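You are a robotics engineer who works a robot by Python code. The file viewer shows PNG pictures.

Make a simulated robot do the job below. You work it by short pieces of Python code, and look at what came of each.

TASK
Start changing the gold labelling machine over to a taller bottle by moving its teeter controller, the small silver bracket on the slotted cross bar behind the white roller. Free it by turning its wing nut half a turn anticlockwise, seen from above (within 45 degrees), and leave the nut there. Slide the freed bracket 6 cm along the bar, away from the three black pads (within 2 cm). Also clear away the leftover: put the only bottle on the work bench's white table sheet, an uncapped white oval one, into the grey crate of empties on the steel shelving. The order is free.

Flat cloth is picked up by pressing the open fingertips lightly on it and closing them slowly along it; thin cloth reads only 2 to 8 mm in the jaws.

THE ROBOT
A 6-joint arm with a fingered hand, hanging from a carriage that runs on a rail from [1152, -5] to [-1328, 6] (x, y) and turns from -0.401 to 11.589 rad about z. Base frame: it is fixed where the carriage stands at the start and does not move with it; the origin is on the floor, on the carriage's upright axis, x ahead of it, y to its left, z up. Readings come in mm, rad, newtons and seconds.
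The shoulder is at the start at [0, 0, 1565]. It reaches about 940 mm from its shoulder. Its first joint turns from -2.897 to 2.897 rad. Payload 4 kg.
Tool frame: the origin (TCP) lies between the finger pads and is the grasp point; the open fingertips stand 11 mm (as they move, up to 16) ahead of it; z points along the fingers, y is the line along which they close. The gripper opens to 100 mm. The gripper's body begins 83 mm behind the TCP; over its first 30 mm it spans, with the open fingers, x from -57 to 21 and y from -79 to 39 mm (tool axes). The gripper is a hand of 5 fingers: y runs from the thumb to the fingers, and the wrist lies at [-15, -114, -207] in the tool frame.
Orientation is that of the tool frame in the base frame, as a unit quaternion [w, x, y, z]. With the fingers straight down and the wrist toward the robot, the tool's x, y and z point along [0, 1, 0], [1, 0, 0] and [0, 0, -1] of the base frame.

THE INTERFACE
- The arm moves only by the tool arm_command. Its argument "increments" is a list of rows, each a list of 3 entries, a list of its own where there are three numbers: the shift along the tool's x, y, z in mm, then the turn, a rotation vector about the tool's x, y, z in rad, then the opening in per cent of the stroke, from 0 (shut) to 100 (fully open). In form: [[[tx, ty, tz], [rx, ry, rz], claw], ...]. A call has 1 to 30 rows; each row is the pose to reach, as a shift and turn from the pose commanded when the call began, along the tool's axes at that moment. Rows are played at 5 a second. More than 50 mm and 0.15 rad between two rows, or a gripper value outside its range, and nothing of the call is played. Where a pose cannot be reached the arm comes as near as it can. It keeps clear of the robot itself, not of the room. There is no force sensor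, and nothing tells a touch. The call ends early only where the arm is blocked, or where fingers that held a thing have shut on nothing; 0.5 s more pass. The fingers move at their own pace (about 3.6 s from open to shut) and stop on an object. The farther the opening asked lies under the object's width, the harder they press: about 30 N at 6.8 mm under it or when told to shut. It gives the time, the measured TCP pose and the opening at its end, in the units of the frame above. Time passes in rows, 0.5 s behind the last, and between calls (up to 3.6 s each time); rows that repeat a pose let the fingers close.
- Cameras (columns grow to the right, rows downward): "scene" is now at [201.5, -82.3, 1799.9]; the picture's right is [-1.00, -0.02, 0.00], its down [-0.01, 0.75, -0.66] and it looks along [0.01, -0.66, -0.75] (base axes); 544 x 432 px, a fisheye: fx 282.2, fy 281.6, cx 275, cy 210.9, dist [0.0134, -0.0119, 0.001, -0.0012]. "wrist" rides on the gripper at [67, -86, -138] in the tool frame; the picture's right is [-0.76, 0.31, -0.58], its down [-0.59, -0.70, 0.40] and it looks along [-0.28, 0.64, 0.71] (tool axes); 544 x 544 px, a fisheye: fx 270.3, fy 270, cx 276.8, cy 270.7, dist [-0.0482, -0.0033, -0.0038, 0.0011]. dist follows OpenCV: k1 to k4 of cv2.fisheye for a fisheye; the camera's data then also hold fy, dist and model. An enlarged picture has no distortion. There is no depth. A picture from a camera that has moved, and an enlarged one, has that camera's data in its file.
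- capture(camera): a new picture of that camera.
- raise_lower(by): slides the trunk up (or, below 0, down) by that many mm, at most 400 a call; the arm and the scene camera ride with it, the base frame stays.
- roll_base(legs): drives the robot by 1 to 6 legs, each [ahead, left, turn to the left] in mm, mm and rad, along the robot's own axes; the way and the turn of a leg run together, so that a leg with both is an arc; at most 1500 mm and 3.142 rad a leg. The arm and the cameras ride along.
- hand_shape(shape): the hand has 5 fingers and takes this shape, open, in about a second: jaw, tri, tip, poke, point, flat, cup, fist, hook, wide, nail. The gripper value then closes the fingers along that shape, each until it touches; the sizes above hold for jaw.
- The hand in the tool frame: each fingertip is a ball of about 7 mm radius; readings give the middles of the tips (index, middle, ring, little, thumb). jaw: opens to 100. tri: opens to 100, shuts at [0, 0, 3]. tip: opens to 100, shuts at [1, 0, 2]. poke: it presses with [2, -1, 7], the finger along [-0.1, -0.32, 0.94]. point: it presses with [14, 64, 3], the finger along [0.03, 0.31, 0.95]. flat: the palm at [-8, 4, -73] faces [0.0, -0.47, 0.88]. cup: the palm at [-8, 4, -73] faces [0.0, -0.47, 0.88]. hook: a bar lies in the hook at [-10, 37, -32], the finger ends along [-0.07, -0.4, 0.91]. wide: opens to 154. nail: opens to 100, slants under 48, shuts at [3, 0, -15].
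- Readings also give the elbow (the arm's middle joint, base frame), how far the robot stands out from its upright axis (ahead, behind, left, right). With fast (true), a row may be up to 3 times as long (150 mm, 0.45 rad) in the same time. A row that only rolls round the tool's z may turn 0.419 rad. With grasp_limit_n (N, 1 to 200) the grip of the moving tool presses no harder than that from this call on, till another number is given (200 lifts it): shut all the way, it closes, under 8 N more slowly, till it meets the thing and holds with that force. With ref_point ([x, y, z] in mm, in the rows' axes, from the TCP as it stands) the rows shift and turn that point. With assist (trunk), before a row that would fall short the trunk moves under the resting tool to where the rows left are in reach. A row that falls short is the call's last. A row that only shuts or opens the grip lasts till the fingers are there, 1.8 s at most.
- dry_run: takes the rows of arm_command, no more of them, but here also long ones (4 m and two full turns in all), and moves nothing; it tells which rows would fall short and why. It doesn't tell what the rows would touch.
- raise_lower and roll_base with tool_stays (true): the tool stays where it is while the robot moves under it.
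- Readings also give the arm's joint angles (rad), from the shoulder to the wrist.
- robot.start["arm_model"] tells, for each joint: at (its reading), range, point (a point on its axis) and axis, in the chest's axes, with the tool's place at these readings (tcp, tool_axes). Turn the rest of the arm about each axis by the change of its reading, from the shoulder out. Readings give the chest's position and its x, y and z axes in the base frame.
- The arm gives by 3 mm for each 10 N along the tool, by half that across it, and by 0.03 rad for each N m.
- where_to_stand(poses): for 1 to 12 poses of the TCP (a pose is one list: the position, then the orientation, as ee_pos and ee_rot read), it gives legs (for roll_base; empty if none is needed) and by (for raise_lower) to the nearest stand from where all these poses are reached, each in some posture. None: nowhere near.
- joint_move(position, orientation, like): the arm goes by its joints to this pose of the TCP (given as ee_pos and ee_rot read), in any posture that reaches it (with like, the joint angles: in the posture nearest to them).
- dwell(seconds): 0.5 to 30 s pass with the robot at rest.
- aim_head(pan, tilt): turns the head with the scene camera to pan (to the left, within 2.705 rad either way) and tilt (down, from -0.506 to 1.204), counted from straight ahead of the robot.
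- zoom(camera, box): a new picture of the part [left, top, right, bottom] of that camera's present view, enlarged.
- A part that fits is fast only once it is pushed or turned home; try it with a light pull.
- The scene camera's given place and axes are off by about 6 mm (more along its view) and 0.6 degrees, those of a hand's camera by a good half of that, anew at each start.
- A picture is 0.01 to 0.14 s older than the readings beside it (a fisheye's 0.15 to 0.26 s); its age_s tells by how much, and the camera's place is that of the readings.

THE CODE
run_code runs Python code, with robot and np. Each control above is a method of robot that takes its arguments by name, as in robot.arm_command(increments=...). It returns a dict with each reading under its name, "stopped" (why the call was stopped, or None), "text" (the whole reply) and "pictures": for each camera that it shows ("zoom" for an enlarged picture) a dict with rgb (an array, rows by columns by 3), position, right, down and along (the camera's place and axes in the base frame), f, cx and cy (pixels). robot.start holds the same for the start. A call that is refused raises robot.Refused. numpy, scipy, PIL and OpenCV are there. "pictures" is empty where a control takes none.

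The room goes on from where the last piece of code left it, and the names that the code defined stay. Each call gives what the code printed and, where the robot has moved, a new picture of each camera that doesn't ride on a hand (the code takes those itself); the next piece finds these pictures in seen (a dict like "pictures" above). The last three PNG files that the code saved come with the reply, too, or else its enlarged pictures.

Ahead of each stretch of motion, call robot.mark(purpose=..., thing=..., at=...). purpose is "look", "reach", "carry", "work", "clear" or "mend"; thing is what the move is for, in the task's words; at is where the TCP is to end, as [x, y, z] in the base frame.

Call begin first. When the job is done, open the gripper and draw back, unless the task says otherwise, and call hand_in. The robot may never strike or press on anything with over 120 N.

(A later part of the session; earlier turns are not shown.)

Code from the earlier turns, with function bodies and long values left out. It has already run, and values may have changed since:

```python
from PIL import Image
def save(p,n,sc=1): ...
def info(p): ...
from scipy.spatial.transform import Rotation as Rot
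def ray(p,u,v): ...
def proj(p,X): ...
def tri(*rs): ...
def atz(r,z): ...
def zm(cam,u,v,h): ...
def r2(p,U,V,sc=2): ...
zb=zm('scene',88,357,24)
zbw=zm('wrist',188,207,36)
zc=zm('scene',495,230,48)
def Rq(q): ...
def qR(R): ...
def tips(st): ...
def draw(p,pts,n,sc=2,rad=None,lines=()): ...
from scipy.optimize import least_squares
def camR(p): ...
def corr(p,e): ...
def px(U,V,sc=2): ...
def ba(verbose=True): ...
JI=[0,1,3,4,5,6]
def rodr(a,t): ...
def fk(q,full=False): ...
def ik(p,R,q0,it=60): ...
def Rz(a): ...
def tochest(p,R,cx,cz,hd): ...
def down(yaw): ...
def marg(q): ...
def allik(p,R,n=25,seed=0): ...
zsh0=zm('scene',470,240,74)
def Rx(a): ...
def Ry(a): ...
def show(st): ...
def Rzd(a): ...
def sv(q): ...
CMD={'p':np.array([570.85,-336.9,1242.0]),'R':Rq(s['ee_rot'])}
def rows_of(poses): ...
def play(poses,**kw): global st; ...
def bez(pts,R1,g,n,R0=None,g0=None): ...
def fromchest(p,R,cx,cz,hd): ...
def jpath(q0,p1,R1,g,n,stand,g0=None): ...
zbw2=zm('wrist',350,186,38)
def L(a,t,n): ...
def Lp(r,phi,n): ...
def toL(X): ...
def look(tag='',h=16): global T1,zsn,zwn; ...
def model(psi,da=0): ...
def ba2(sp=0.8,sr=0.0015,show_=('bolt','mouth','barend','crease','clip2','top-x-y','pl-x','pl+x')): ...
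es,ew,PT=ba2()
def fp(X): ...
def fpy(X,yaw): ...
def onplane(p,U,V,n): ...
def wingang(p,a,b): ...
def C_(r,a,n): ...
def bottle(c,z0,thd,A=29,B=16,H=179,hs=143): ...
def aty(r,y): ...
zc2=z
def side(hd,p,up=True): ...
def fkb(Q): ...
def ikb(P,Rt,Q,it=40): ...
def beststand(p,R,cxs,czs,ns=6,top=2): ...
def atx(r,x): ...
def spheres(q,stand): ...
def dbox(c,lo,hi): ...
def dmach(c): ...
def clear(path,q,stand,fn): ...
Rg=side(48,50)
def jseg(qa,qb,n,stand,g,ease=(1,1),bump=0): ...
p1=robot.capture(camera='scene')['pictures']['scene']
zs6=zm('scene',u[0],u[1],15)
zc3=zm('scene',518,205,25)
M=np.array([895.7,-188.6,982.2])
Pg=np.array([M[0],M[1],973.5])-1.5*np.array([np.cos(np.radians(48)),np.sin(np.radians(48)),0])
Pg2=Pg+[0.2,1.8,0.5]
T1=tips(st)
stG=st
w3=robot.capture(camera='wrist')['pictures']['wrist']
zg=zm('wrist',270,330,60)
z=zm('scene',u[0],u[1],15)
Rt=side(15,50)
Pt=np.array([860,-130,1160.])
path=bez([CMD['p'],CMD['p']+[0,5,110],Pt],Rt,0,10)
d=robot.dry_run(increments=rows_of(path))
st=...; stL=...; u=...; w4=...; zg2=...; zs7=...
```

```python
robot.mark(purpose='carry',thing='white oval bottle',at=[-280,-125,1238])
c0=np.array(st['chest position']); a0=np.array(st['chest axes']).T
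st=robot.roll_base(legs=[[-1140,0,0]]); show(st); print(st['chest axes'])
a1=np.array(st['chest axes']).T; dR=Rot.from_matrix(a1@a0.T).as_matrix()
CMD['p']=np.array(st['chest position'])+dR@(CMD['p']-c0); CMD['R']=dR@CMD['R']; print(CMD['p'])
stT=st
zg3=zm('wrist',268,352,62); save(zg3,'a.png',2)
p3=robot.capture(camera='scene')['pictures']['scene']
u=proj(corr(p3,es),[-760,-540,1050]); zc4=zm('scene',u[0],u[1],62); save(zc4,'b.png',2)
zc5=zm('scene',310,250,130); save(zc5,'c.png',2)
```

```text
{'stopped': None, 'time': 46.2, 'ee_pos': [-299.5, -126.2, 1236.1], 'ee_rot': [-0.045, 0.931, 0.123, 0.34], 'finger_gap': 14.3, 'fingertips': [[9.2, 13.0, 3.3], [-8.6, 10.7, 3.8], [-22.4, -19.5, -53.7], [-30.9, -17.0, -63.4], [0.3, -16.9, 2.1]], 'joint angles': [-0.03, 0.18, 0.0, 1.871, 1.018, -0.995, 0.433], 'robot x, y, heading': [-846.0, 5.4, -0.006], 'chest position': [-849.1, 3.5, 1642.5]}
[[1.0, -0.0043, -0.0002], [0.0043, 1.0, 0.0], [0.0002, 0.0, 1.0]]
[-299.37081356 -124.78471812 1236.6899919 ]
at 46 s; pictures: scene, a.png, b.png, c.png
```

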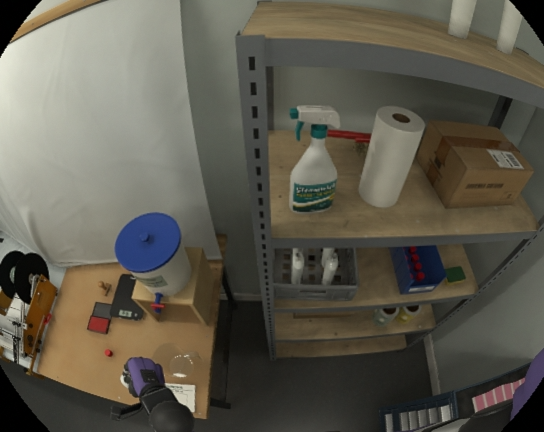

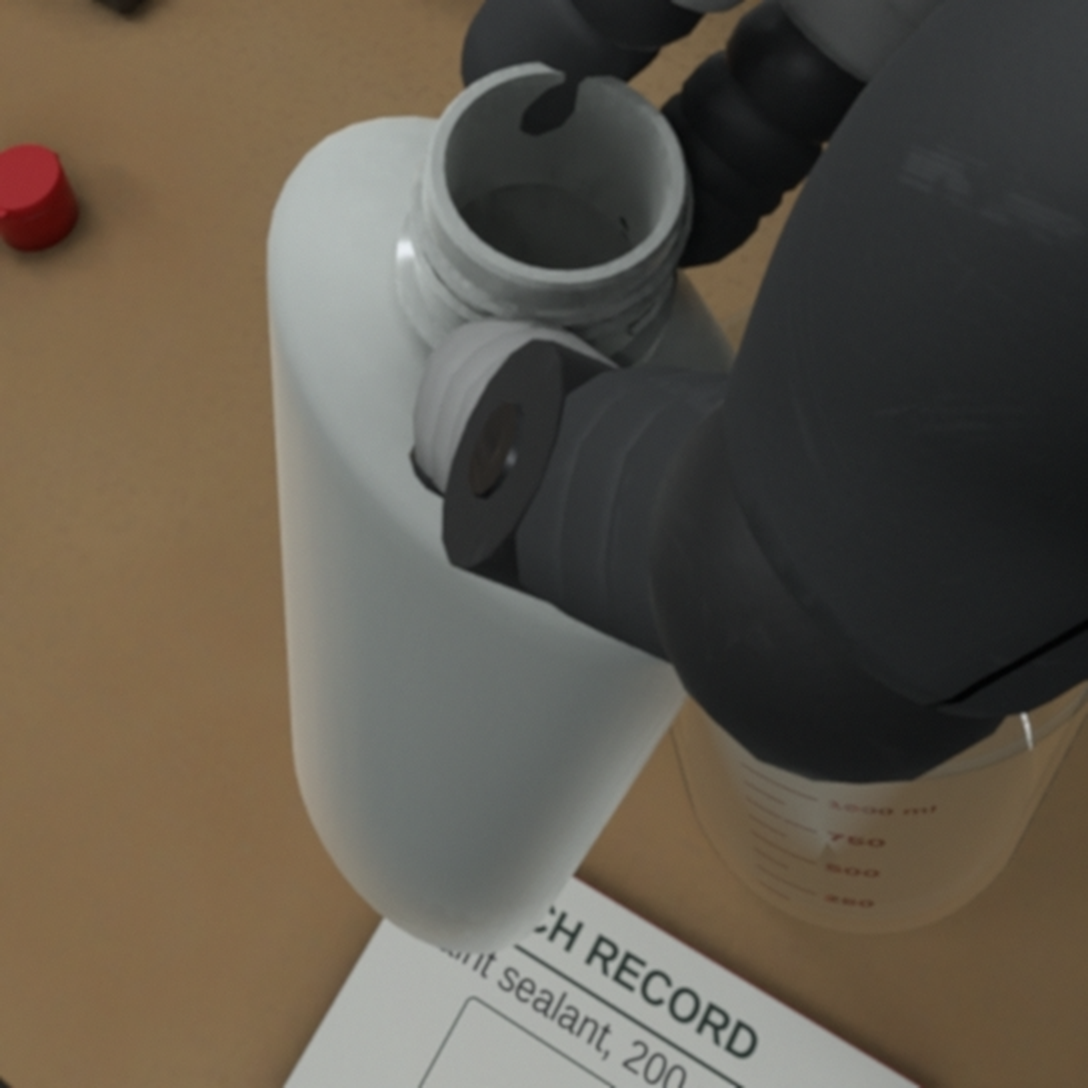

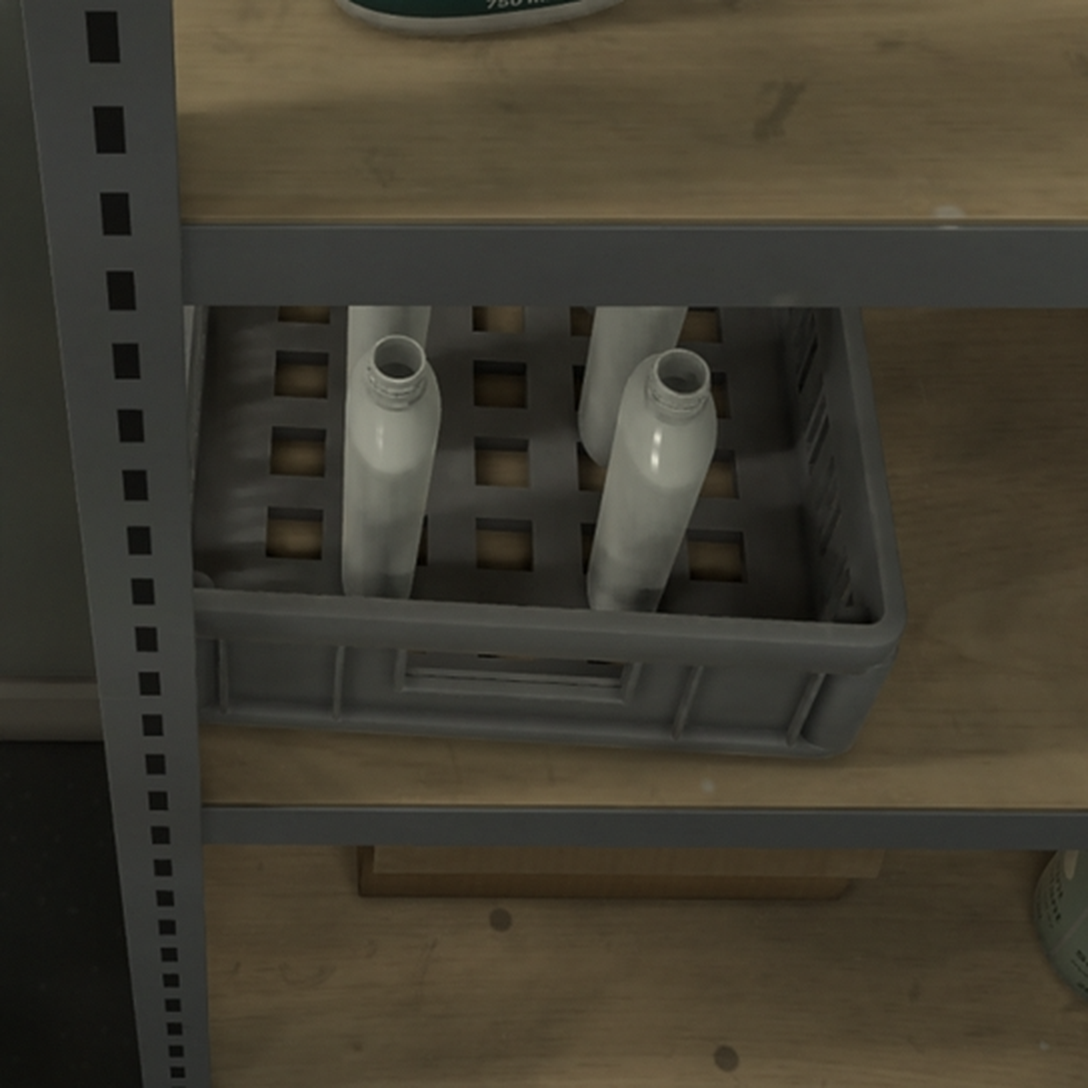

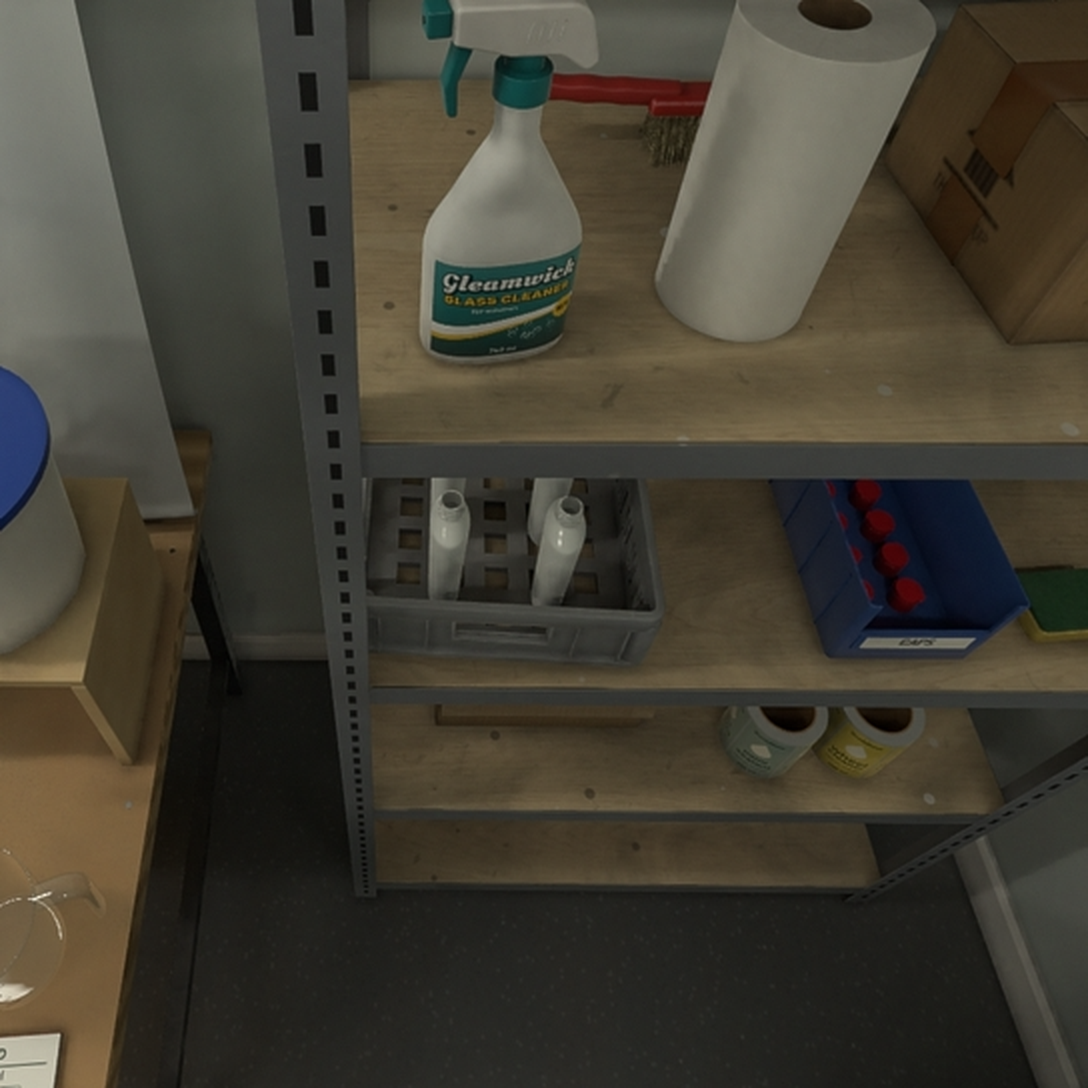

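```python
c4,c0_,c5=corr(zc4,es),corr(zc,es),corr(zc5,es)
mA=tri(r2(c4,399,357),r2(corr(zc2,es),503,344)); print('mouthA',mA,'mouthB',atz(r2(c4,684,371),mA[0][2]))
print('rim inner corner',tri(r2(c4,880,619),r2(corr(zc2,es),1003,627)))
sp=tri(r2(c4,708,787),r2(corr(zc2,es),612,805)); print('shelf spot',sp,'front edge',atz(r2(c4,600,808),sp[0][2]))
kn=tri(r2(c5,389,306),r2(c0_,958,194)); print('upper knot',kn); fe=atz(r2(c4,600,226),kn[0][2]); print('upper front',fe,'beam bottom',aty(r2(c4,600,305),fe[1]),'post',aty(r2(c4,182,300),fe[1]),aty(r2(c4,55,300),fe[1]))
from scipy.spatial import ConvexHull
tt=np.linspace(0,2*np.pi,48,endpoint=False)
def rings(sh):
    a0,b0,A,B,hs,H=sh
    return np.vstack([np.c_[a*np.cos(tt),b*np.sin(tt),np.full(48,z-H)] for z,a,b in ((0,a0-3,b0-3),(4,a0,b0),(hs,A,B),(hs+4,A-2,B-1))])
def projv(p,X):
    d=X-p['position']; c=np.c_[d@p['right'],d@p['down'],d@p['along']]
    return (np.c_[p['cx']+p['f']*c[:,0]/c[:,2],p['cy']+p['f']*c[:,1]/c[:,2]]+.5)*2-.5, c[:,2].mean()/(2*p['f'])
def hulld(p,X,U):
    P,sc=projv(p,X); E=ConvexHull(P).equations; return (np.array(U)@E[:,:2].T+E[:,2]).max(1)*sc
S0=[(corr(zs6,es),(451,483),[(345,575),(365,620),(430,655),(560,682),(700,710),(770,720),(850,702),(915,655),(944,585),(925,535),(850,492),(790,458),(620,380),(560,388)]),
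(corr(zb,es),(344,437),[(308,505),(335,542),(400,549),(700,590),(745,591),(800,568),(858,485),(820,461),(600,390),(515,369)]),
(corr(zbw,ew),(746,297),[(540,440),(370,825),(348,875),(505,915),(740,550),(575,365)]),
(corr(zbw2,ew),(903,416),[(620,722),(350,842),(600,443),(310,628)])]
def f0(x):
    r=[]
    for p,m,U in S0:
        o,d=r2(p,*m); Mm=o+d*((M-o)@d); r+=list(hulld(p,Mm+rings(x[:6])@Rzd(x[6]).T,U))
    return np.array(r)
so=least_squares(f0,[24,15,30,18,143,177,20]); SH=so.x[:6]; print('shape',so.x.round(1),np.abs(so.fun).max().round(1))
mouthring=np.c_[10.7*np.cos(tt),10.7*np.sin(tt),np.zeros(48)]
def fitb(z,st_,U,Um,x0=None,name=None):
    p=corr(z,ew); Rt_=Rq(st_['ee_rot']); Pt_=np.array(st_['ee_pos']); Rb0=Rg.T@Rzd(so.x[6]); m0=Rg.T@(M-Pg2)
    def pose(x): return m0+x[:3],Rot.from_rotvec(x[3:]).as_matrix()@Rb0
    def f(x):
        m,R=pose(x); W=lambda X:(m+X@R.T)@Rt_.T+Pt_
        return np.r_[hulld(p,W(rings(SH)),U),2*hulld(p,W(mouthring),Um),x[:3]/6]
    s_=least_squares(f,np.zeros(6) if x0 is None else x0,x_scale=[1,1,1,.01,.01,.01]); m,R=pose(s_.x)
    Rw=side(0,50)@R
    print('mouth(tool)',m.round(1),'axis(tool)',R[:,2].round(3),'base dir fwd,left deg',np.degrees(np.arcsin(-Rw[:2,2])).round(1),'yaw',np.degrees(np.arctan2(Rw[1,0],Rw[0,0])).round(1),'res',np.abs(s_.fun).max().round(2))
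    if name:
        W=lambda X:(m+X@R.T)@Rt_.T+Pt_; ln=[]
        for rg in list(rings(SH).reshape(4,48,3)[1:3])+[mouthring]: X=W(rg); ln+=[(X[i],X[(i+2)%48]) for i in range(0,48,2)]
        draw(p,[],name,lines=ln)
    return m,R,s_.x
_=fitb(zg,stG,[(340,345),(285,400),(268,480),(290,620),(350,840),(415,1080),(755,1080),(768,1020),(735,500)],[(381,345),(430,263),(520,234),(625,270),(661,345),(620,430),(520,465),(420,425)])
_=fitb(zg2,stL,[(360,313),(290,355),(250,460),(265,620),(300,850),(335,1080),(668,1080),(710,980),(715,500)],[(391,350),(440,265),(525,238),(630,272),(672,350),(630,440),(530,475),(432,437)])
mB,RB,xB=fitb(zg3,stT,[(400,116),(340,127),(290,172),(267,250),(273,400),(283,600),(293,750),(325,850),(385,920),(465,955),(535,925),(600,835),(680,705),(725,345)],[(430,160),(470,85),(530,62),(640,100),(686,180),(650,255),(565,284),(480,255)],name='a.png')
zc6=zm('scene',316,278,20); im=zc6['rgb'].astype(float)/255; Image.fromarray((255*im**0.7).astype('uint8')).resize((1088,1088),Image.LANCZOS).save('b.png')
```

```text
mouthA (array([-708.8, -554.3, 1140.2]), [0.4, 0.4]) mouthB [-819.3 -547.4 1140.2]
rim inner corner (array([-898. , -479.5, 1066.8]), [0.4, 0.4])
shelf spot (array([-846.9, -461.6,  947.1]), [0.3, 0.3]) front edge [-799.7 -452.   947.1]
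upper knot (array([-648.6, -580.9, 1371.7]), [0.8, 0.8])
upper front [-747.3 -449.2 1371.7] beam bottom [-752.1 -449.2 1332.2] post [-628.7 -449.2 1334.9] [-591.2 -449.2 1334.9]
shape [ 24.9  15.2  30.7  18.5 148.5 183.6  17.2] 1.9
mouth(tool) [ 6.7  0.1 -3.6] axis(tool) [ 0.617  0.032 -0.786] base dir fwd,left deg [1.9 1.9] yaw -29.0 res 0.64
mouth(tool) [ 6.8 -1.6 -4.4] axis(tool) [ 0.549  0.026 -0.836] base dir fwd,left deg [6.7 1.5] yaw -31.2 res 0.45
mouth(tool) [ 7.8 -2.1 -5.5] axis(tool) [ 0.485  0.016 -0.874] base dir fwd,left deg [11.   0.9] yaw -29.6 res 0.85
at 46 s; pictures: a.png, b.png
```

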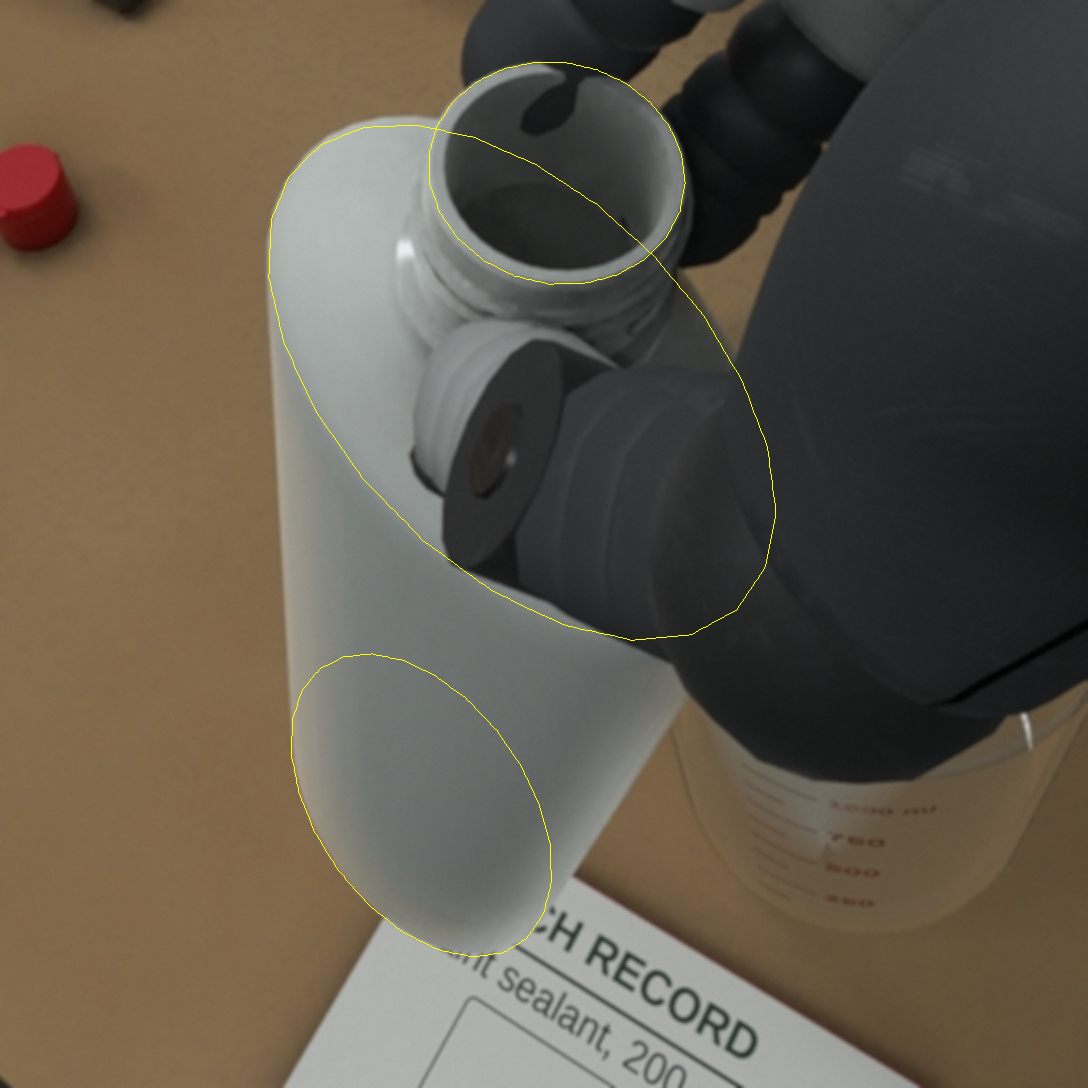

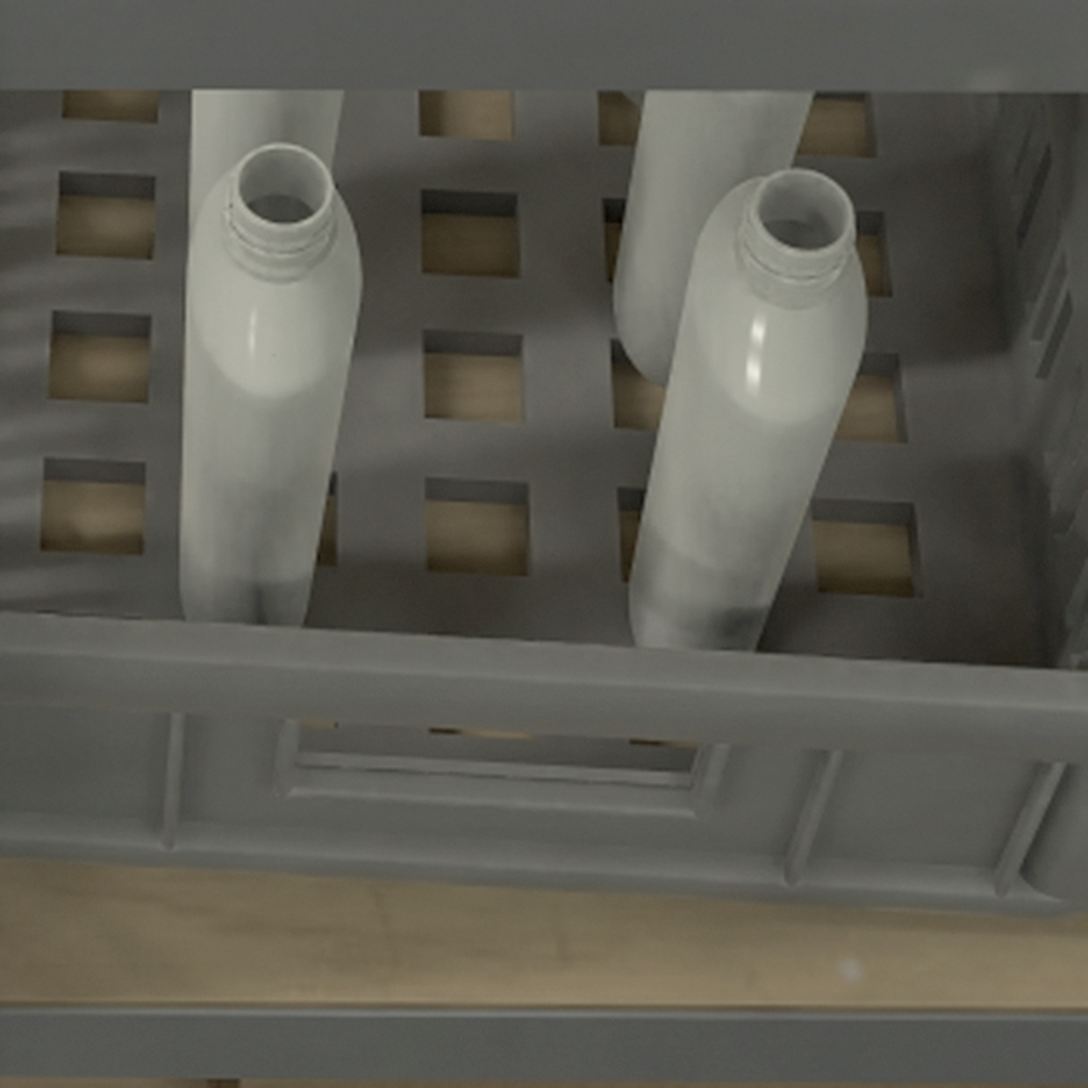

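```python
HB=SH[5]; STAND=(-849.1,1642.5,-0.0043)
def bpose(b,tau,yaw,g=0,RB_=None,mB_=None):
    RB_=RB if RB_ is None else RB_; mB_=mB if mB_ is None else mB_
    Rb=Rzd(-3.6)@Rx(-tau)@Rzd(yaw+3.6); R=Rb@RB_.T; return (np.array(b)+HB*Rb[:,2]-R@mB_,R,g)
def dshelf(c):
    return {'beam':dbox(c,(-1500,-900,1332),(-591,-449,1372)),'post':dbox(c,(-629,-490,0),(-589,-447,1850)),'crate':dbox(c,(-915,-890,947),(-610,-470,1067)),
     'A':dbox(c,(-721,-567,950),(-696,-542,1140)),'B':dbox(c,(-832,-560,950),(-807,-535,1140)),'As':dbox(c,(-728,-585,950),(-690,-523,1112)),'Bs':dbox(c,(-838,-578,950),(-800,-516,1112)),'drum':dbox(c,(-365,-645,950),(-125,-405,1270))}
WAY=[((-757,-425,1098),30),((-760,-480,1094),30),((-762,-520,1086),28),((-763,-535,1055),22),((-763,-540,1020),15),((-763,-535,990),7),((-762.5,-527,968),0),((-762.5,-527,956),0)]
qT=np.array(stT['joint angles'])
for extra in (0,6):
  RBx=Ry(extra)@RB; print('extra',extra,RBx[:,2].round(3))
  for yaw in (268,280):
    print('yaw',yaw); clear([bpose(b,t,yaw,0,RBx) for b,t in WAY],np.array([1.0,-0.3,0,2.1,0.8,-0.6,0.8]),STAND,dshelf)
```

```text
extra 0 [ 0.485  0.016 -0.874]
yaw 268
[-755. -335. 1248.] [-0.16 -0.29  2.25  1.47 -0.05  0.64] 1.041 (131, 'h10', 'post')
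[-758. -390. 1244.] [ 0.51 -0.2   2.09  1.47 -0.3   0.64] 0.132 (42, 'h2', 'beam')
[-761. -436. 1239.] [ 0.7  -0.12  2.01  1.4  -0.38  0.62] 0.0 (42, 'h4', 'beam')
[-763. -467. 1216.] [ 0.82 -0.04  1.92  1.32 -0.51  0.59] 0.0 (48, 'h12', 'beam')
[-764. -492. 1188.] [ 0.91  0.04  1.81  1.28 -0.63  0.55] 0.0 (24, 'h18', 'beam')
[-766. -511. 1163.] [ 0.98  0.14  1.7   1.28 -0.75  0.48] 0.0 (5, 'h18', 'beam')
[-766. -524. 1143.] [ 1.03  0.22  1.58  1.3  -0.85  0.42] 0.0 (-9, 'h1', 'B')
[-766. -524. 1131.] [ 1.03  0.21  1.55  1.25 -0.84  0.48] 0.0 (-9, 'h0', 'B')
yaw 280
[-756. -336. 1249.] [ 0.23 -0.38  2.24  1.47 -0.23  0.58] 0.276 (68, 'h2', 'beam')
[-759. -391. 1245.] [ 0.6  -0.32  2.15  1.3  -0.33  0.61] 0.0 (48, 'h2', 'beam')
[-761. -436. 1240.] [ 0.8  -0.24  2.09  1.11 -0.42  0.6 ] 0.0 (36, 'h4', 'beam')
[-763. -468. 1217.] [ 0.93 -0.15  2.    1.02 -0.55  0.58] 0.0 (44, 'h12', 'beam')
[-764. -493. 1189.] [ 1.02 -0.06  1.9   0.97 -0.67  0.55] 0.0 (38, 'h18', 'beam')
[-766. -512. 1164.] [ 1.08  0.03  1.8   0.97 -0.81  0.5 ] 0.0 (5, 'h10', 'B')
[-767. -525. 1143.] [ 1.13  0.12  1.7   0.98 -0.92  0.45] 0.0 (-9, 'h1', 'B')
[-767. -525. 1131.] [ 1.13  0.11  1.67  0.93 -0.9   0.5 ] 0.0 (-9, 'h1', 'B')
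extra 6 [ 0.391  0.016 -0.92 ]
yaw 268
[-756. -334. 1248.] [-2.42 -0.11  2.57  1.47  1.5   1.13] 3.101 (394, 'upper0.8', 'beam')
[-759. -389. 1244.] [-2.68 -1.15  1.55  1.47  2.01  3.  ] 1.723 (250, 'upper1.0', 'post')
[-761. -435. 1239.] [-2.59 -1.15  1.47  1.47  2.01  2.91] 1.838 (222, 'upper1.0', 'post')
[-763. -466. 1216.] [-2.51 -1.15  1.25  1.47  2.01  2.74] 1.889 (200, 'upper1.0', 'post')
[-764. -491. 1189.] [-2.39 -1.13  0.86  1.47  2.01  2.47] 1.856 (121, 'fore1.0', 'post')
[-766. -510. 1164.] [-2.22 -1.02  0.35  1.47  2.01  2.05] 1.732 (25, 'fore1.0', 'post')
[-767. -524. 1143.] [-2.07 -0.89  0.03  1.47  2.01  1.53] 1.534 (-16, 'fore1.0', 'post')
[-767. -524. 1131.] [-2.07 -0.85  0.03  1.47  2.01  1.48] 1.538 (-2, 'fore1.0', 'post')
yaw 280
[-756. -335. 1249.] [ 0.19 -0.32  2.28  1.47 -0.24  0.39] 0.47 (63, 'h2', 'beam')
[-759. -390. 1245.] [ 0.58 -0.25  2.18  1.43 -0.38  0.42] 0.0 (48, 'h2', 'beam')
[-762. -436. 1240.] [ 0.77 -0.17  2.1   1.26 -0.48  0.41] 0.0 (35, 'h4', 'beam')
[-764. -467. 1217.] [ 0.89 -0.08  2.    1.19 -0.61  0.39] 0.0 (39, 'h12', 'beam')
[-765. -492. 1189.] [ 0.98  0.01  1.89  1.15 -0.73  0.36] 0.0 (26, 'h18', 'beam')
[-767. -511. 1164.] [ 1.05  0.11  1.77  1.16 -0.86  0.29] 0.0 (5, 'h18', 'beam')
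[-767. -524. 1143.] [ 1.1   0.2   1.64  1.18 -0.95  0.23] 0.0 (-9, 'h1', 'B')
[-767. -524. 1131.] [ 1.1   0.19  1.62  1.12 -0.94  0.3 ] 0.0 (-9, 'h1', 'B')
at 46 s; pictures: none, as the robot has not moved
```

```python
HS=[((8,28,4),8),((-9,28,4),8),((0,-30,3),9),((10,38,-22),12),((-9,38,-22),12),((-25,7,-26),12),((-42,7,-34),12),((5,-38,-22),13),((5,15,-65),22),((-38,15,-70),22),((0,-40,-80),26),((-33,-30,-105),26),((0,-20,-105),24),((-15,-72,-151),40),((-15,-114,-207),44),((67,-86,-138),20)]
def bclear(p,R):
    out={}
    X=np.vstack([rings(SH)[48:96]*(1-f)+rings(SH)[96:144]*f for f in np.linspace(0,1,15)]+[rings(SH)[:48]]); W=(mB+X@RB.T)@R.T+p
    C=(W-np.array([-764.05,-550.85,0]))@Rzd(-3.6)
    def db(P,lo,hi): return np.linalg.norm(np.maximum(0,np.maximum(np.array(lo)-P,P-np.array(hi))),axis=1).min().round()
    return dict(rim=db(C,(-150,62.8,947),(150,74,1067)),A=db(C,(37,-30,950),(74,30,1110)),B=db(C,(-74,-30,950),(-37,30,1110)),post=db(W,(-629,-490,0),(-589,-447,1850)),low=W[:,2].min().round())
def clear2(path,q):
    for p,R,g in path:
        q,e=ik(*tochest(p,R,*STAND),q); m=min((d-r,n,k) for c,r,n in spheres(q,STAND) for k,d in dshelf(c).items())
        print(np.round(p),q[JI].round(2),round(float(e),3),(round(float(m[0])),m[1],m[2]),{k:int(v) for k,v in bclear(p,R).items()})
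    return q
pre=bpose((-745,-445,1100),24,286)
qpre,e=ik(*tochest(pre[0],pre[1],*STAND),np.array([0.6,-0.3,0,2.1,1.2,-0.4,0.6])); qa,_=ik(*tochest(CMD['p'],CMD['R'],*STAND),qT); print(qpre,e)
path=jseg(qa,qpre,15,STAND,0); path[-1]=pre
q=clear2(path,qT)
WAY=[((-755,-485,1094),26),((-761,-520,1086),26),((-763,-535,1055),21),((-763,-539,1020),14),((-763,-535,990),7),((-762.5,-528,968),0),((-762.5,-528,956),0)]
print(); clear2([bpose(b,t,280) for b,t in WAY],q)
print(robot.dry_run(increments=rows_of(path))['text'])
```

```text
[ 0.54930574 -0.32233106  0.          2.30432811  1.3705677  -0.46222368  0.37080823] 1.0088005599719445e-06
[-314. -148. 1235.] [-0.01  0.16  1.89  1.05 -0.97  0.42] 0.0 (206, 'h4', 'drum') {'rim': 456, 'A': 528, 'B': 605, 'post': 394, 'low': 1061}
[-332. -173. 1234.] [ 0.03  0.13  1.92  1.07 -0.94  0.42] 0.0 (182, 'h4', 'drum') {'rim': 425, 'A': 498, 'B': 576, 'post': 364, 'low': 1059}
[-353. -199. 1233.] [ 0.07  0.1   1.94  1.09 -0.9   0.41] 0.0 (157, 'h4', 'drum') {'rim': 389, 'A': 465, 'B': 543, 'post': 330, 'low': 1058}
[-379. -226. 1232.] [ 0.1   0.06  1.97  1.11 -0.87  0.41] 0.0 (134, 'h3', 'drum') {'rim': 351, 'A': 428, 'B': 508, 'post': 293, 'low': 1057}
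[-407. -252. 1232.] [ 0.15  0.03  2.    1.14 -0.83  0.41] 0.0 (118, 'h3', 'drum') {'rim': 310, 'A': 388, 'B': 470, 'post': 254, 'low': 1057}
[-439. -277. 1232.] [ 0.19 -0.01  2.04  1.16 -0.79  0.4 ] 0.0 (114, 'h0', 'drum') {'rim': 266, 'A': 346, 'B': 430, 'post': 213, 'low': 1058}
[-473. -300. 1233.] [ 0.23 -0.05  2.07  1.19 -0.75  0.4 ] 0.0 (122, 'h0', 'drum') {'rim': 220, 'A': 302, 'B': 387, 'post': 173, 'low': 1060}
[-508. -320. 1235.] [ 0.28 -0.09  2.1   1.21 -0.71  0.39] 0.0 (101, 'h4', 'post') {'rim': 174, 'A': 258, 'B': 344, 'post': 131, 'low': 1062}
[-546. -337. 1237.] [ 0.32 -0.13  2.14  1.24 -0.67  0.39] 0.0 (76, 'h3', 'post') {'rim': 128, 'A': 212, 'B': 300, 'post': 86, 'low': 1065}
[-583. -350. 1240.] [ 0.37 -0.16  2.17  1.26 -0.63  0.39] 0.0 (61, 'h3', 'post') {'rim': 87, 'A': 167, 'B': 255, 'post': 42, 'low': 1068}
[-620. -360. 1244.] [ 0.41 -0.2   2.2   1.29 -0.59  0.38] 0.0 (53, 'h0', 'post') {'rim': 57, 'A': 126, 'B': 211, 'post': 10, 'low': 1072}
[-655. -367. 1248.] [ 0.45 -0.24  2.23  1.31 -0.55  0.38] 0.0 (56, 'h0', 'post') {'rim': 45, 'A': 92, 'B': 169, 'post': 0, 'low': 1077}
[-688. -371. 1252.] [ 0.49 -0.27  2.26  1.33 -0.52  0.38] 0.0 (66, 'h3', 'beam') {'rim': 40, 'A': 69, 'B': 132, 'post': 32, 'low': 1082}
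[-719. -373. 1256.] [ 0.52 -0.3   2.28  1.35 -0.49  0.37] 0.0 (63, 'h3', 'beam') {'rim': 41, 'A': 61, 'B': 100, 'post': 68, 'low': 1087}
[-745. -373. 1259.] [ 0.55 -0.32  2.3   1.37 -0.46  0.37] 0.0 (63, 'h3', 'beam') {'rim': 44, 'A': 59, 'B': 75, 'post': 98, 'low': 1091}

[-755. -407. 1251.] [ 0.67 -0.25  2.18  1.29 -0.44  0.49] 0.0 (47, 'h3', 'beam') {'rim': 21, 'A': 28, 'B': 40, 'post': 105, 'low': 1085}
[-761. -442. 1243.] [ 0.82 -0.21  2.1   1.12 -0.47  0.55] 0.0 (38, 'h8', 'beam') {'rim': 14, 'A': 20, 'B': 23, 'post': 109, 'low': 1077}
[-763. -471. 1218.] [ 0.94 -0.14  2.01  1.03 -0.58  0.55] 0.0 (41, 'h8', 'beam') {'rim': 15, 'A': 20, 'B': 21, 'post': 112, 'low': 1047}
[-765. -495. 1189.] [ 1.02 -0.05  1.9   0.98 -0.7   0.53] 0.0 (33, 'h15', 'beam') {'rim': 12, 'A': 19, 'B': 20, 'post': 114, 'low': 1015}
[-766. -512. 1164.] [ 1.08  0.03  1.8   0.97 -0.81  0.5 ] 0.0 (12, 'h15', 'beam') {'rim': 10, 'A': 18, 'B': 19, 'post': 117, 'low': 987}
[-767. -526. 1143.] [ 1.13  0.12  1.7   0.98 -0.92  0.45] 0.0 (7, 'h4', 'B') {'rim': 12, 'A': 18, 'B': 18, 'post': 120, 'low': 968}
[-767. -526. 1131.] [ 1.13  0.11  1.67  0.93 -0.9   0.5 ] 0.0 (-5, 'h4', 'B') {'rim': 11, 'A': 18, 'B': 18, 'post': 120, 'low': 956}
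every row is in reach
fingertips at the last pose, as now bent (base frame): [[-747.0, -388.0, 1267.0], [-757.0, -380.0, 1252.0], [-763.0, -316.0, 1272.0], [-773.0, -309.0, 1273.0], [-732.0, -365.0, 1250.0]]
at 46 s; pictures: scene
```

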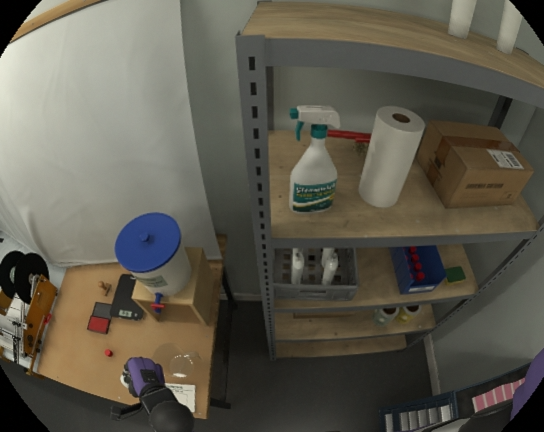

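```python
toT=lambda X,s_:(Rq(s_['ee_rot']).T@(X-np.array(s_['ee_pos']))).round(1)
for n,a,b in (('index screw',(445,272),(594,518)),('thumb screw',(426,601),(517,696)),('mouth',(437,442),(534,623))):
    X,e=tri(r2(corr(zs7,es),*a),r2(corr(w4,ew),*b)); print(n,toT(X,stL),e)
def tray(p,U,s_,x):
    o,d=r2(corr(p,ew),*U); o=toT(o,s_); d=Rq(s_['ee_rot']).T@d; return (o+d*(x-o[0])/d[0]).round(1)
for x in (15,17,19): print(x,tray(w4,(594,518),stL,x),tray(w4,(612,472),stL,x))
# via pose for the swing
best=[]
for hd in (320,330,340):
  for pt in (40,48,55):
    for y in (-290,-305,-320):
      R=side(hd,pt); p=np.array([-610,y,1245.]); q,e=ik(*tochest(p,R,*STAND),np.array([0.5,-0.3,0,2.2,1.1,-0.6,0.5]))
      if e<1e-3: print(hd,pt,y,q[JI].round(2),round(float(sv(q)),2),bclear(p,R)['post'])
```

```text
index screw [ 15.5  23.5 -31.9] [0.6, 0.6]
thumb screw [  5.4 -27.8  -8.6] [0.0, 0.0]
mouth [ 6.4  0.1 -2.2] [0.4, 0.4]
15 [ 15.   23.2 -32.2] [ 15.   45.8 -32.2]
17 [ 17.   18.7 -36.5] [ 17.   40.3 -36.5]
19 [ 19.   14.1 -40.8] [ 19.   34.9 -40.7]
330 40 -290 [ 0.2  -0.31  2.37  1.43 -0.69  0.53] 0.19 114.0
330 40 -305 [ 0.29 -0.3   2.35  1.33 -0.73  0.56] 0.17 100.0
330 40 -320 [ 0.38 -0.29  2.33  1.24 -0.77  0.58] 0.17 87.0
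340 40 -290 [ 0.48 -0.45  2.39  0.85 -0.81  0.78] 0.11 126.0
340 40 -305 [ 0.6  -0.43  2.37  0.7  -0.84  0.83] 0.11 111.0
340 40 -320 [ 0.71 -0.41  2.35  0.56 -0.87  0.87] 0.11 97.0
340 48 -290 [ 0.37 -0.28  2.43  1.34 -0.92  0.27] 0.11 129.0
340 48 -305 [ 0.46 -0.27  2.4   1.22 -0.96  0.32] 0.1 114.0
340 48 -320 [ 0.54 -0.26  2.37  1.1  -1.    0.37] 0.1 99.0
at 46 s; pictures: none, as the robot has not moved
```

```python
HS=[((8,25,4),8),((-9,25,4),8),((0,-27,3),9),((8,27,-11),8),((-9,27,-10),8),((8,29,-32),11),((-9,28,-30),11),((-25,7,-26),12),((-42,7,-34),12),((0,-36,-10),11),((5,15,-65),22),((-38,15,-70),22),((0,-40,-80),26),((-33,-30,-105),26),((0,-20,-105),24),((-15,-72,-151),40),((-15,-114,-207),44),((67,-86,-138),20)]
from scipy.interpolate import CubicSpline
pre=bpose((-745,-445,1100),25,288)
qpre,e=ik(*tochest(pre[0],pre[1],*STAND),qpre)
qv,e2=ik(*tochest(np.array([-600,-305,1245.]),side(335,40),*STAND),qpre); print(e,e2)
cs=CubicSpline([0,0.66,1],np.array([qa,qv,qpre])); path=[]
for i in range(1,17):
    u=i/16; t=0.65*u+0.35*(3*u*u-2*u**3); p,R=fromchest(*fk(cs(t)),*STAND); path.append((p,Rot.from_matrix(R).as_matrix(),0))
path[-1]=pre
q=clear2(path,qT)
ok=min(bclear(p,R)['post'] for p,R,_ in path)>50
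d=robot.dry_run(increments=rows_of(path)); print(d['text'],ok)
if ok and 'every row is in reach' in d['text']:
    robot.mark(purpose='carry',thing='white oval bottle',at=pre[0].tolist())
    play(path,grasp_limit_n=10); stP=st
    zg4=zm('wrist',268,352,62); save(zg4,'a.png',2)
    w5=robot.capture(camera='wrist')['pictures']['wrist']; draw(corr(w5,ew),[mA[0],np.array([-819.3,-547.4,1140.2])],'b.png',lines=[((-630,-449,1332),(-900,-449,1332)),((-629,-449,1332),(-629,-449,950)),((-898,-479.5,1067),(-630,-496.5,1067))])
    zc7=zm('scene',316,290,45); save(zc7,'c.png',2)
```

```text
1.5994416785327478e-06 1.7817747216540363e-07
[-322. -140. 1232.] [-0.    0.13  1.93  1.03 -1.    0.46] 0.0 (215, 'h11', 'drum') {'rim': 458, 'A': 529, 'B': 603, 'post': 396, 'low': 1059}
[-348. -158. 1229.] [ 0.03  0.07  1.99  1.02 -1.    0.51] 0.0 (205, 'h10', 'drum') {'rim': 431, 'A': 499, 'B': 574, 'post': 367, 'low': 1056}
[-377. -176. 1227.] [ 0.07  0.    2.05  1.02 -1.    0.55] 0.0 (190, 'h5', 'drum') {'rim': 401, 'A': 468, 'B': 542, 'post': 336, 'low': 1055}
[-408. -194. 1227.] [ 0.11 -0.06  2.11  1.02 -0.99  0.59] 0.0 (179, 'h5', 'drum') {'rim': 370, 'A': 436, 'B': 508, 'post': 304, 'low': 1056}
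[-439. -213. 1228.] [ 0.16 -0.12  2.17  1.02 -0.98  0.63] 0.0 (173, 'h0', 'drum') {'rim': 339, 'A': 403, 'B': 474, 'post': 271, 'low': 1058}
[-471. -231. 1230.] [ 0.2  -0.18  2.22  1.03 -0.96  0.65] 0.0 (172, 'h0', 'drum') {'rim': 308, 'A': 370, 'B': 439, 'post': 237, 'low': 1061}
[-503. -250. 1233.] [ 0.24 -0.23  2.27  1.05 -0.93  0.67] 0.0 (171, 'h10', 'post') {'rim': 275, 'A': 338, 'B': 405, 'post': 204, 'low': 1065}
[-534. -267. 1237.] [ 0.29 -0.27  2.3   1.07 -0.9   0.67] 0.0 (148, 'h5', 'post') {'rim': 241, 'A': 305, 'B': 371, 'post': 172, 'low': 1069}
[-564. -285. 1241.] [ 0.33 -0.31  2.33  1.09 -0.85  0.66] 0.0 (130, 'h5', 'post') {'rim': 204, 'A': 271, 'B': 338, 'post': 143, 'low': 1072}
[-594. -302. 1244.] [ 0.37 -0.33  2.35  1.12 -0.8   0.65] 0.0 (112, 'h0', 'post') {'rim': 165, 'A': 235, 'B': 303, 'post': 116, 'low': 1075}
[-623. -317. 1248.] [ 0.41 -0.35  2.36  1.15 -0.75  0.62] 0.0 (97, 'h0', 'post') {'rim': 127, 'A': 196, 'B': 266, 'post': 80, 'low': 1078}
[-651. -332. 1250.] [ 0.44 -0.37  2.36  1.18 -0.68  0.58] 0.0 (87, 'h0', 'post') {'rim': 96, 'A': 156, 'B': 226, 'post': 50, 'low': 1081}
[-678. -344. 1253.] [ 0.48 -0.37  2.35  1.22 -0.62  0.54] 0.0 (88, 'h0', 'post') {'rim': 74, 'A': 118, 'B': 184, 'post': 28, 'low': 1083}
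[-703. -355. 1255.] [ 0.5  -0.37  2.34  1.25 -0.56  0.5 ] 0.0 (88, 'h5', 'beam') {'rim': 57, 'A': 88, 'B': 143, 'post': 36, 'low': 1085}
[-725. -364. 1257.] [ 0.53 -0.37  2.32  1.29 -0.5   0.45] 0.0 (82, 'h5', 'beam') {'rim': 47, 'A': 70, 'B': 106, 'post': 67, 'low': 1088}
[-745. -370. 1258.] [ 0.55 -0.36  2.3   1.32 -0.45  0.4 ] 0.0 (76, 'h3', 'beam') {'rim': 44, 'A': 60, 'B': 76, 'post': 98, 'low': 1091}
every row is in reach
fingertips at the last pose, as now bent (base frame): [[-746.0, -385.0, 1266.0], [-757.0, -378.0, 1252.0], [-764.0, -314.0, 1270.0], [-775.0, -307.0, 1271.0], [-732.0, -362.0, 1249.0]] False
at 46 s; pictures: scene
```

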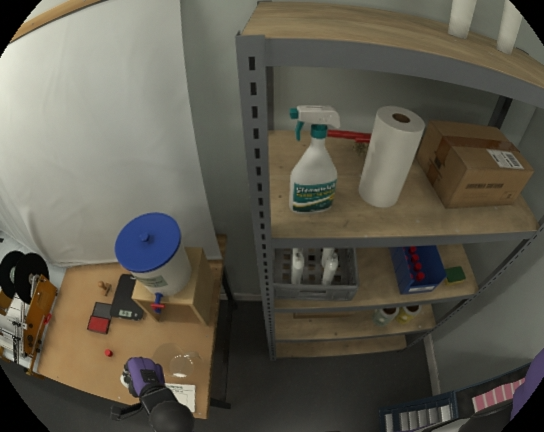

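```python
cands=[]
for vx,vy,hd,pt,tv in [(a,b,c,d_,e_) for a in (-670,-700) for b in (-315,-330) for c in (325,332) for d_ in (38,44) for e_ in (0.78,)]:
    qv,e2=ik(*tochest(np.array([vx,vy,1243.]),side(hd,pt),*STAND),qpre)
    if e2>1e-3: continue
    cs=CubicSpline([0,tv,1],np.array([qa,qv,qpre]),bc_type='natural'); pth=[]; mm=9
    for i in range(1,17):
        u=i/16; t=0.65*u+0.35*(3*u*u-2*u**3); p,R=fromchest(*fk(cs(t)),*STAND); pth.append((p,Rot.from_matrix(R).as_matrix(),0)); mm=min(mm,marg(cs(t)))
    pth[-1]=pre; c=min(bclear(p,R)['post'] for p,R,_ in pth); print(vx,vy,hd,pt,c,round(mm,2))
    if mm>0.07: cands.append((c,pth))
c,path=max(cands,key=lambda a:a[0])
q=clear2(path,qT)
d=robot.dry_run(increments=rows_of(path)); print(d['text'],c)
if c>=45 and 'every row is in reach' in d['text']:
    robot.mark(purpose='carry',thing='white oval bottle',at=pre[0].tolist())
    play(path,grasp_limit_n=10); stP=st
    zg4=zm('wrist',268,352,62); save(zg4,'a.png',2)
    w5=robot.capture(camera='wrist')['pictures']['wrist']; draw(corr(w5,ew),[mA[0],np.array([-819.3,-547.4,1140.2])],'b.png',lines=[((-630,-449,1332),(-900,-449,1332)),((-629,-449,1332),(-629,-449,950)),((-898,-479.5,1067),(-630,-496.5,1067))])
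    zc7=zm('scene',316,290,45); save(zc7,'c.png',2)
```

```text
-670 -315 325 38 43.0 0.15
-670 -315 325 44 56.0 0.05
-670 -315 332 38 31.0 0.15
-670 -315 332 44 45.0 0.12
-670 -330 325 38 33.0 0.15
-670 -330 325 44 46.0 0.15
-670 -330 332 38 25.0 0.15
-670 -330 332 44 38.0 0.15
-700 -315 325 38 51.0 0.13
-700 -315 325 44 66.0 0.09
-700 -315 332 38 36.0 0.14
-700 -315 332 44 49.0 0.09
-700 -330 325 38 40.0 0.15
-700 -330 325 44 57.0 0.12
-700 -330 332 38 24.0 0.15
-700 -330 332 44 41.0 0.12
[-327. -146. 1230.] [ 0.01  0.13  1.93  1.04 -1.01  0.44] 0.0 (210, 'h11', 'drum') {'rim': 450, 'A': 521, 'B': 596, 'post': 388, 'low': 1056}
[-360. -168. 1225.] [ 0.05  0.06  2.    1.05 -1.02  0.46] 0.0 (196, 'h5', 'drum') {'rim': 414, 'A': 483, 'B': 558, 'post': 352, 'low': 1051}
[-397. -189. 1220.] [ 0.11 -0.01  2.07  1.06 -1.04  0.49] 0.0 (180, 'h5', 'drum') {'rim': 377, 'A': 444, 'B': 517, 'post': 313, 'low': 1048}
[-437. -209. 1218.] [ 0.16 -0.08  2.15  1.07 -1.05  0.51] 0.0 (176, 'h0', 'drum') {'rim': 340, 'A': 404, 'B': 475, 'post': 275, 'low': 1046}
[-479. -225. 1217.] [ 0.22 -0.16  2.22  1.09 -1.06  0.53] 0.0 (181, 'h0', 'drum') {'rim': 306, 'A': 367, 'B': 434, 'post': 239, 'low': 1047}
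[-521. -240. 1219.] [ 0.28 -0.23  2.3   1.1  -1.07  0.55] 0.0 (172, 'h10', 'post') {'rim': 275, 'A': 333, 'B': 396, 'post': 207, 'low': 1050}
[-561. -252. 1223.] [ 0.34 -0.3   2.36  1.12 -1.06  0.57] 0.0 (157, 'h5', 'post') {'rim': 249, 'A': 304, 'B': 361, 'post': 181, 'low': 1054}
[-597. -263. 1227.] [ 0.39 -0.35  2.42  1.14 -1.04  0.58] 0.0 (148, 'h5', 'post') {'rim': 225, 'A': 278, 'B': 330, 'post': 161, 'low': 1059}
[-630. -274. 1232.] [ 0.43 -0.4   2.45  1.16 -1.    0.58] 0.0 (139, 'h0', 'post') {'rim': 201, 'A': 253, 'B': 301, 'post': 147, 'low': 1063}
[-658. -287. 1236.] [ 0.47 -0.43  2.47  1.18 -0.95  0.57] 0.0 (131, 'h0', 'post') {'rim': 176, 'A': 227, 'B': 273, 'post': 132, 'low': 1067}
[-682. -300. 1240.] [ 0.5  -0.44  2.47  1.21 -0.89  0.56] 0.0 (126, 'h0', 'post') {'rim': 148, 'A': 198, 'B': 242, 'post': 109, 'low': 1069}
[-701. -316. 1243.] [ 0.52 -0.44  2.46  1.23 -0.81  0.53] 0.0 (124, 'h5', 'beam') {'rim': 119, 'A': 164, 'B': 208, 'post': 83, 'low': 1071}
[-716. -332. 1246.] [ 0.53 -0.43  2.42  1.25 -0.71  0.5 ] 0.0 (110, 'h5', 'beam') {'rim': 90, 'A': 131, 'B': 171, 'post': 66, 'low': 1074}
[-728. -347. 1249.] [ 0.54 -0.41  2.38  1.28 -0.62  0.47] 0.0 (97, 'h5', 'beam') {'rim': 64, 'A': 102, 'B': 135, 'post': 67, 'low': 1078}
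[-737. -360. 1254.] [ 0.55 -0.38  2.34  1.3  -0.53  0.43] 0.0 (86, 'h5', 'beam') {'rim': 47, 'A': 77, 'B': 102, 'post': 81, 'low': 1084}
[-745. -370. 1258.] [ 0.55 -0.36  2.3   1.32 -0.45  0.4 ] 0.0 (76, 'h3', 'beam') {'rim': 44, 'A': 60, 'B': 76, 'post': 98, 'low': 1091}
every row is in reach
fingertips at the last pose, as now bent (base frame): [[-746.0, -385.0, 1266.0], [-757.0, -378.0, 1252.0], [-764.0, -314.0, 1270.0], [-775.0, -307.0, 1271.0], [-732.0, -362.0, 1249.0]] 66.0
{'stopped': None, 'time': 49.9, 'ee_pos': [-745.5, -370.3, 1257.8], 'ee_rot': [0.294, 0.863, -0.292, 0.289], 'finger_gap': 13.1, 'fingertips': [[8.9, 12.9, 3.3], [-8.6, 10.7, 3.8], [-23.4, -19.8, -54.4], [-30.9, -17.0, -63.4], [-0.6, -17.6, 3.0]], 'joint angles': [0.571, -0.363, 0.0, 2.3, 1.293, -0.456, 0.415], 'robot x, y, heading': [-845.8, 5.4, -0.006], 'chest position': [-848.7, 3.5, 1642.5]}
err [-0.6 -0.3 -0.4] [ 0.2  -0.08  0.09]
at 50 s; pictures: scene, a.png, b.png, c.png
```

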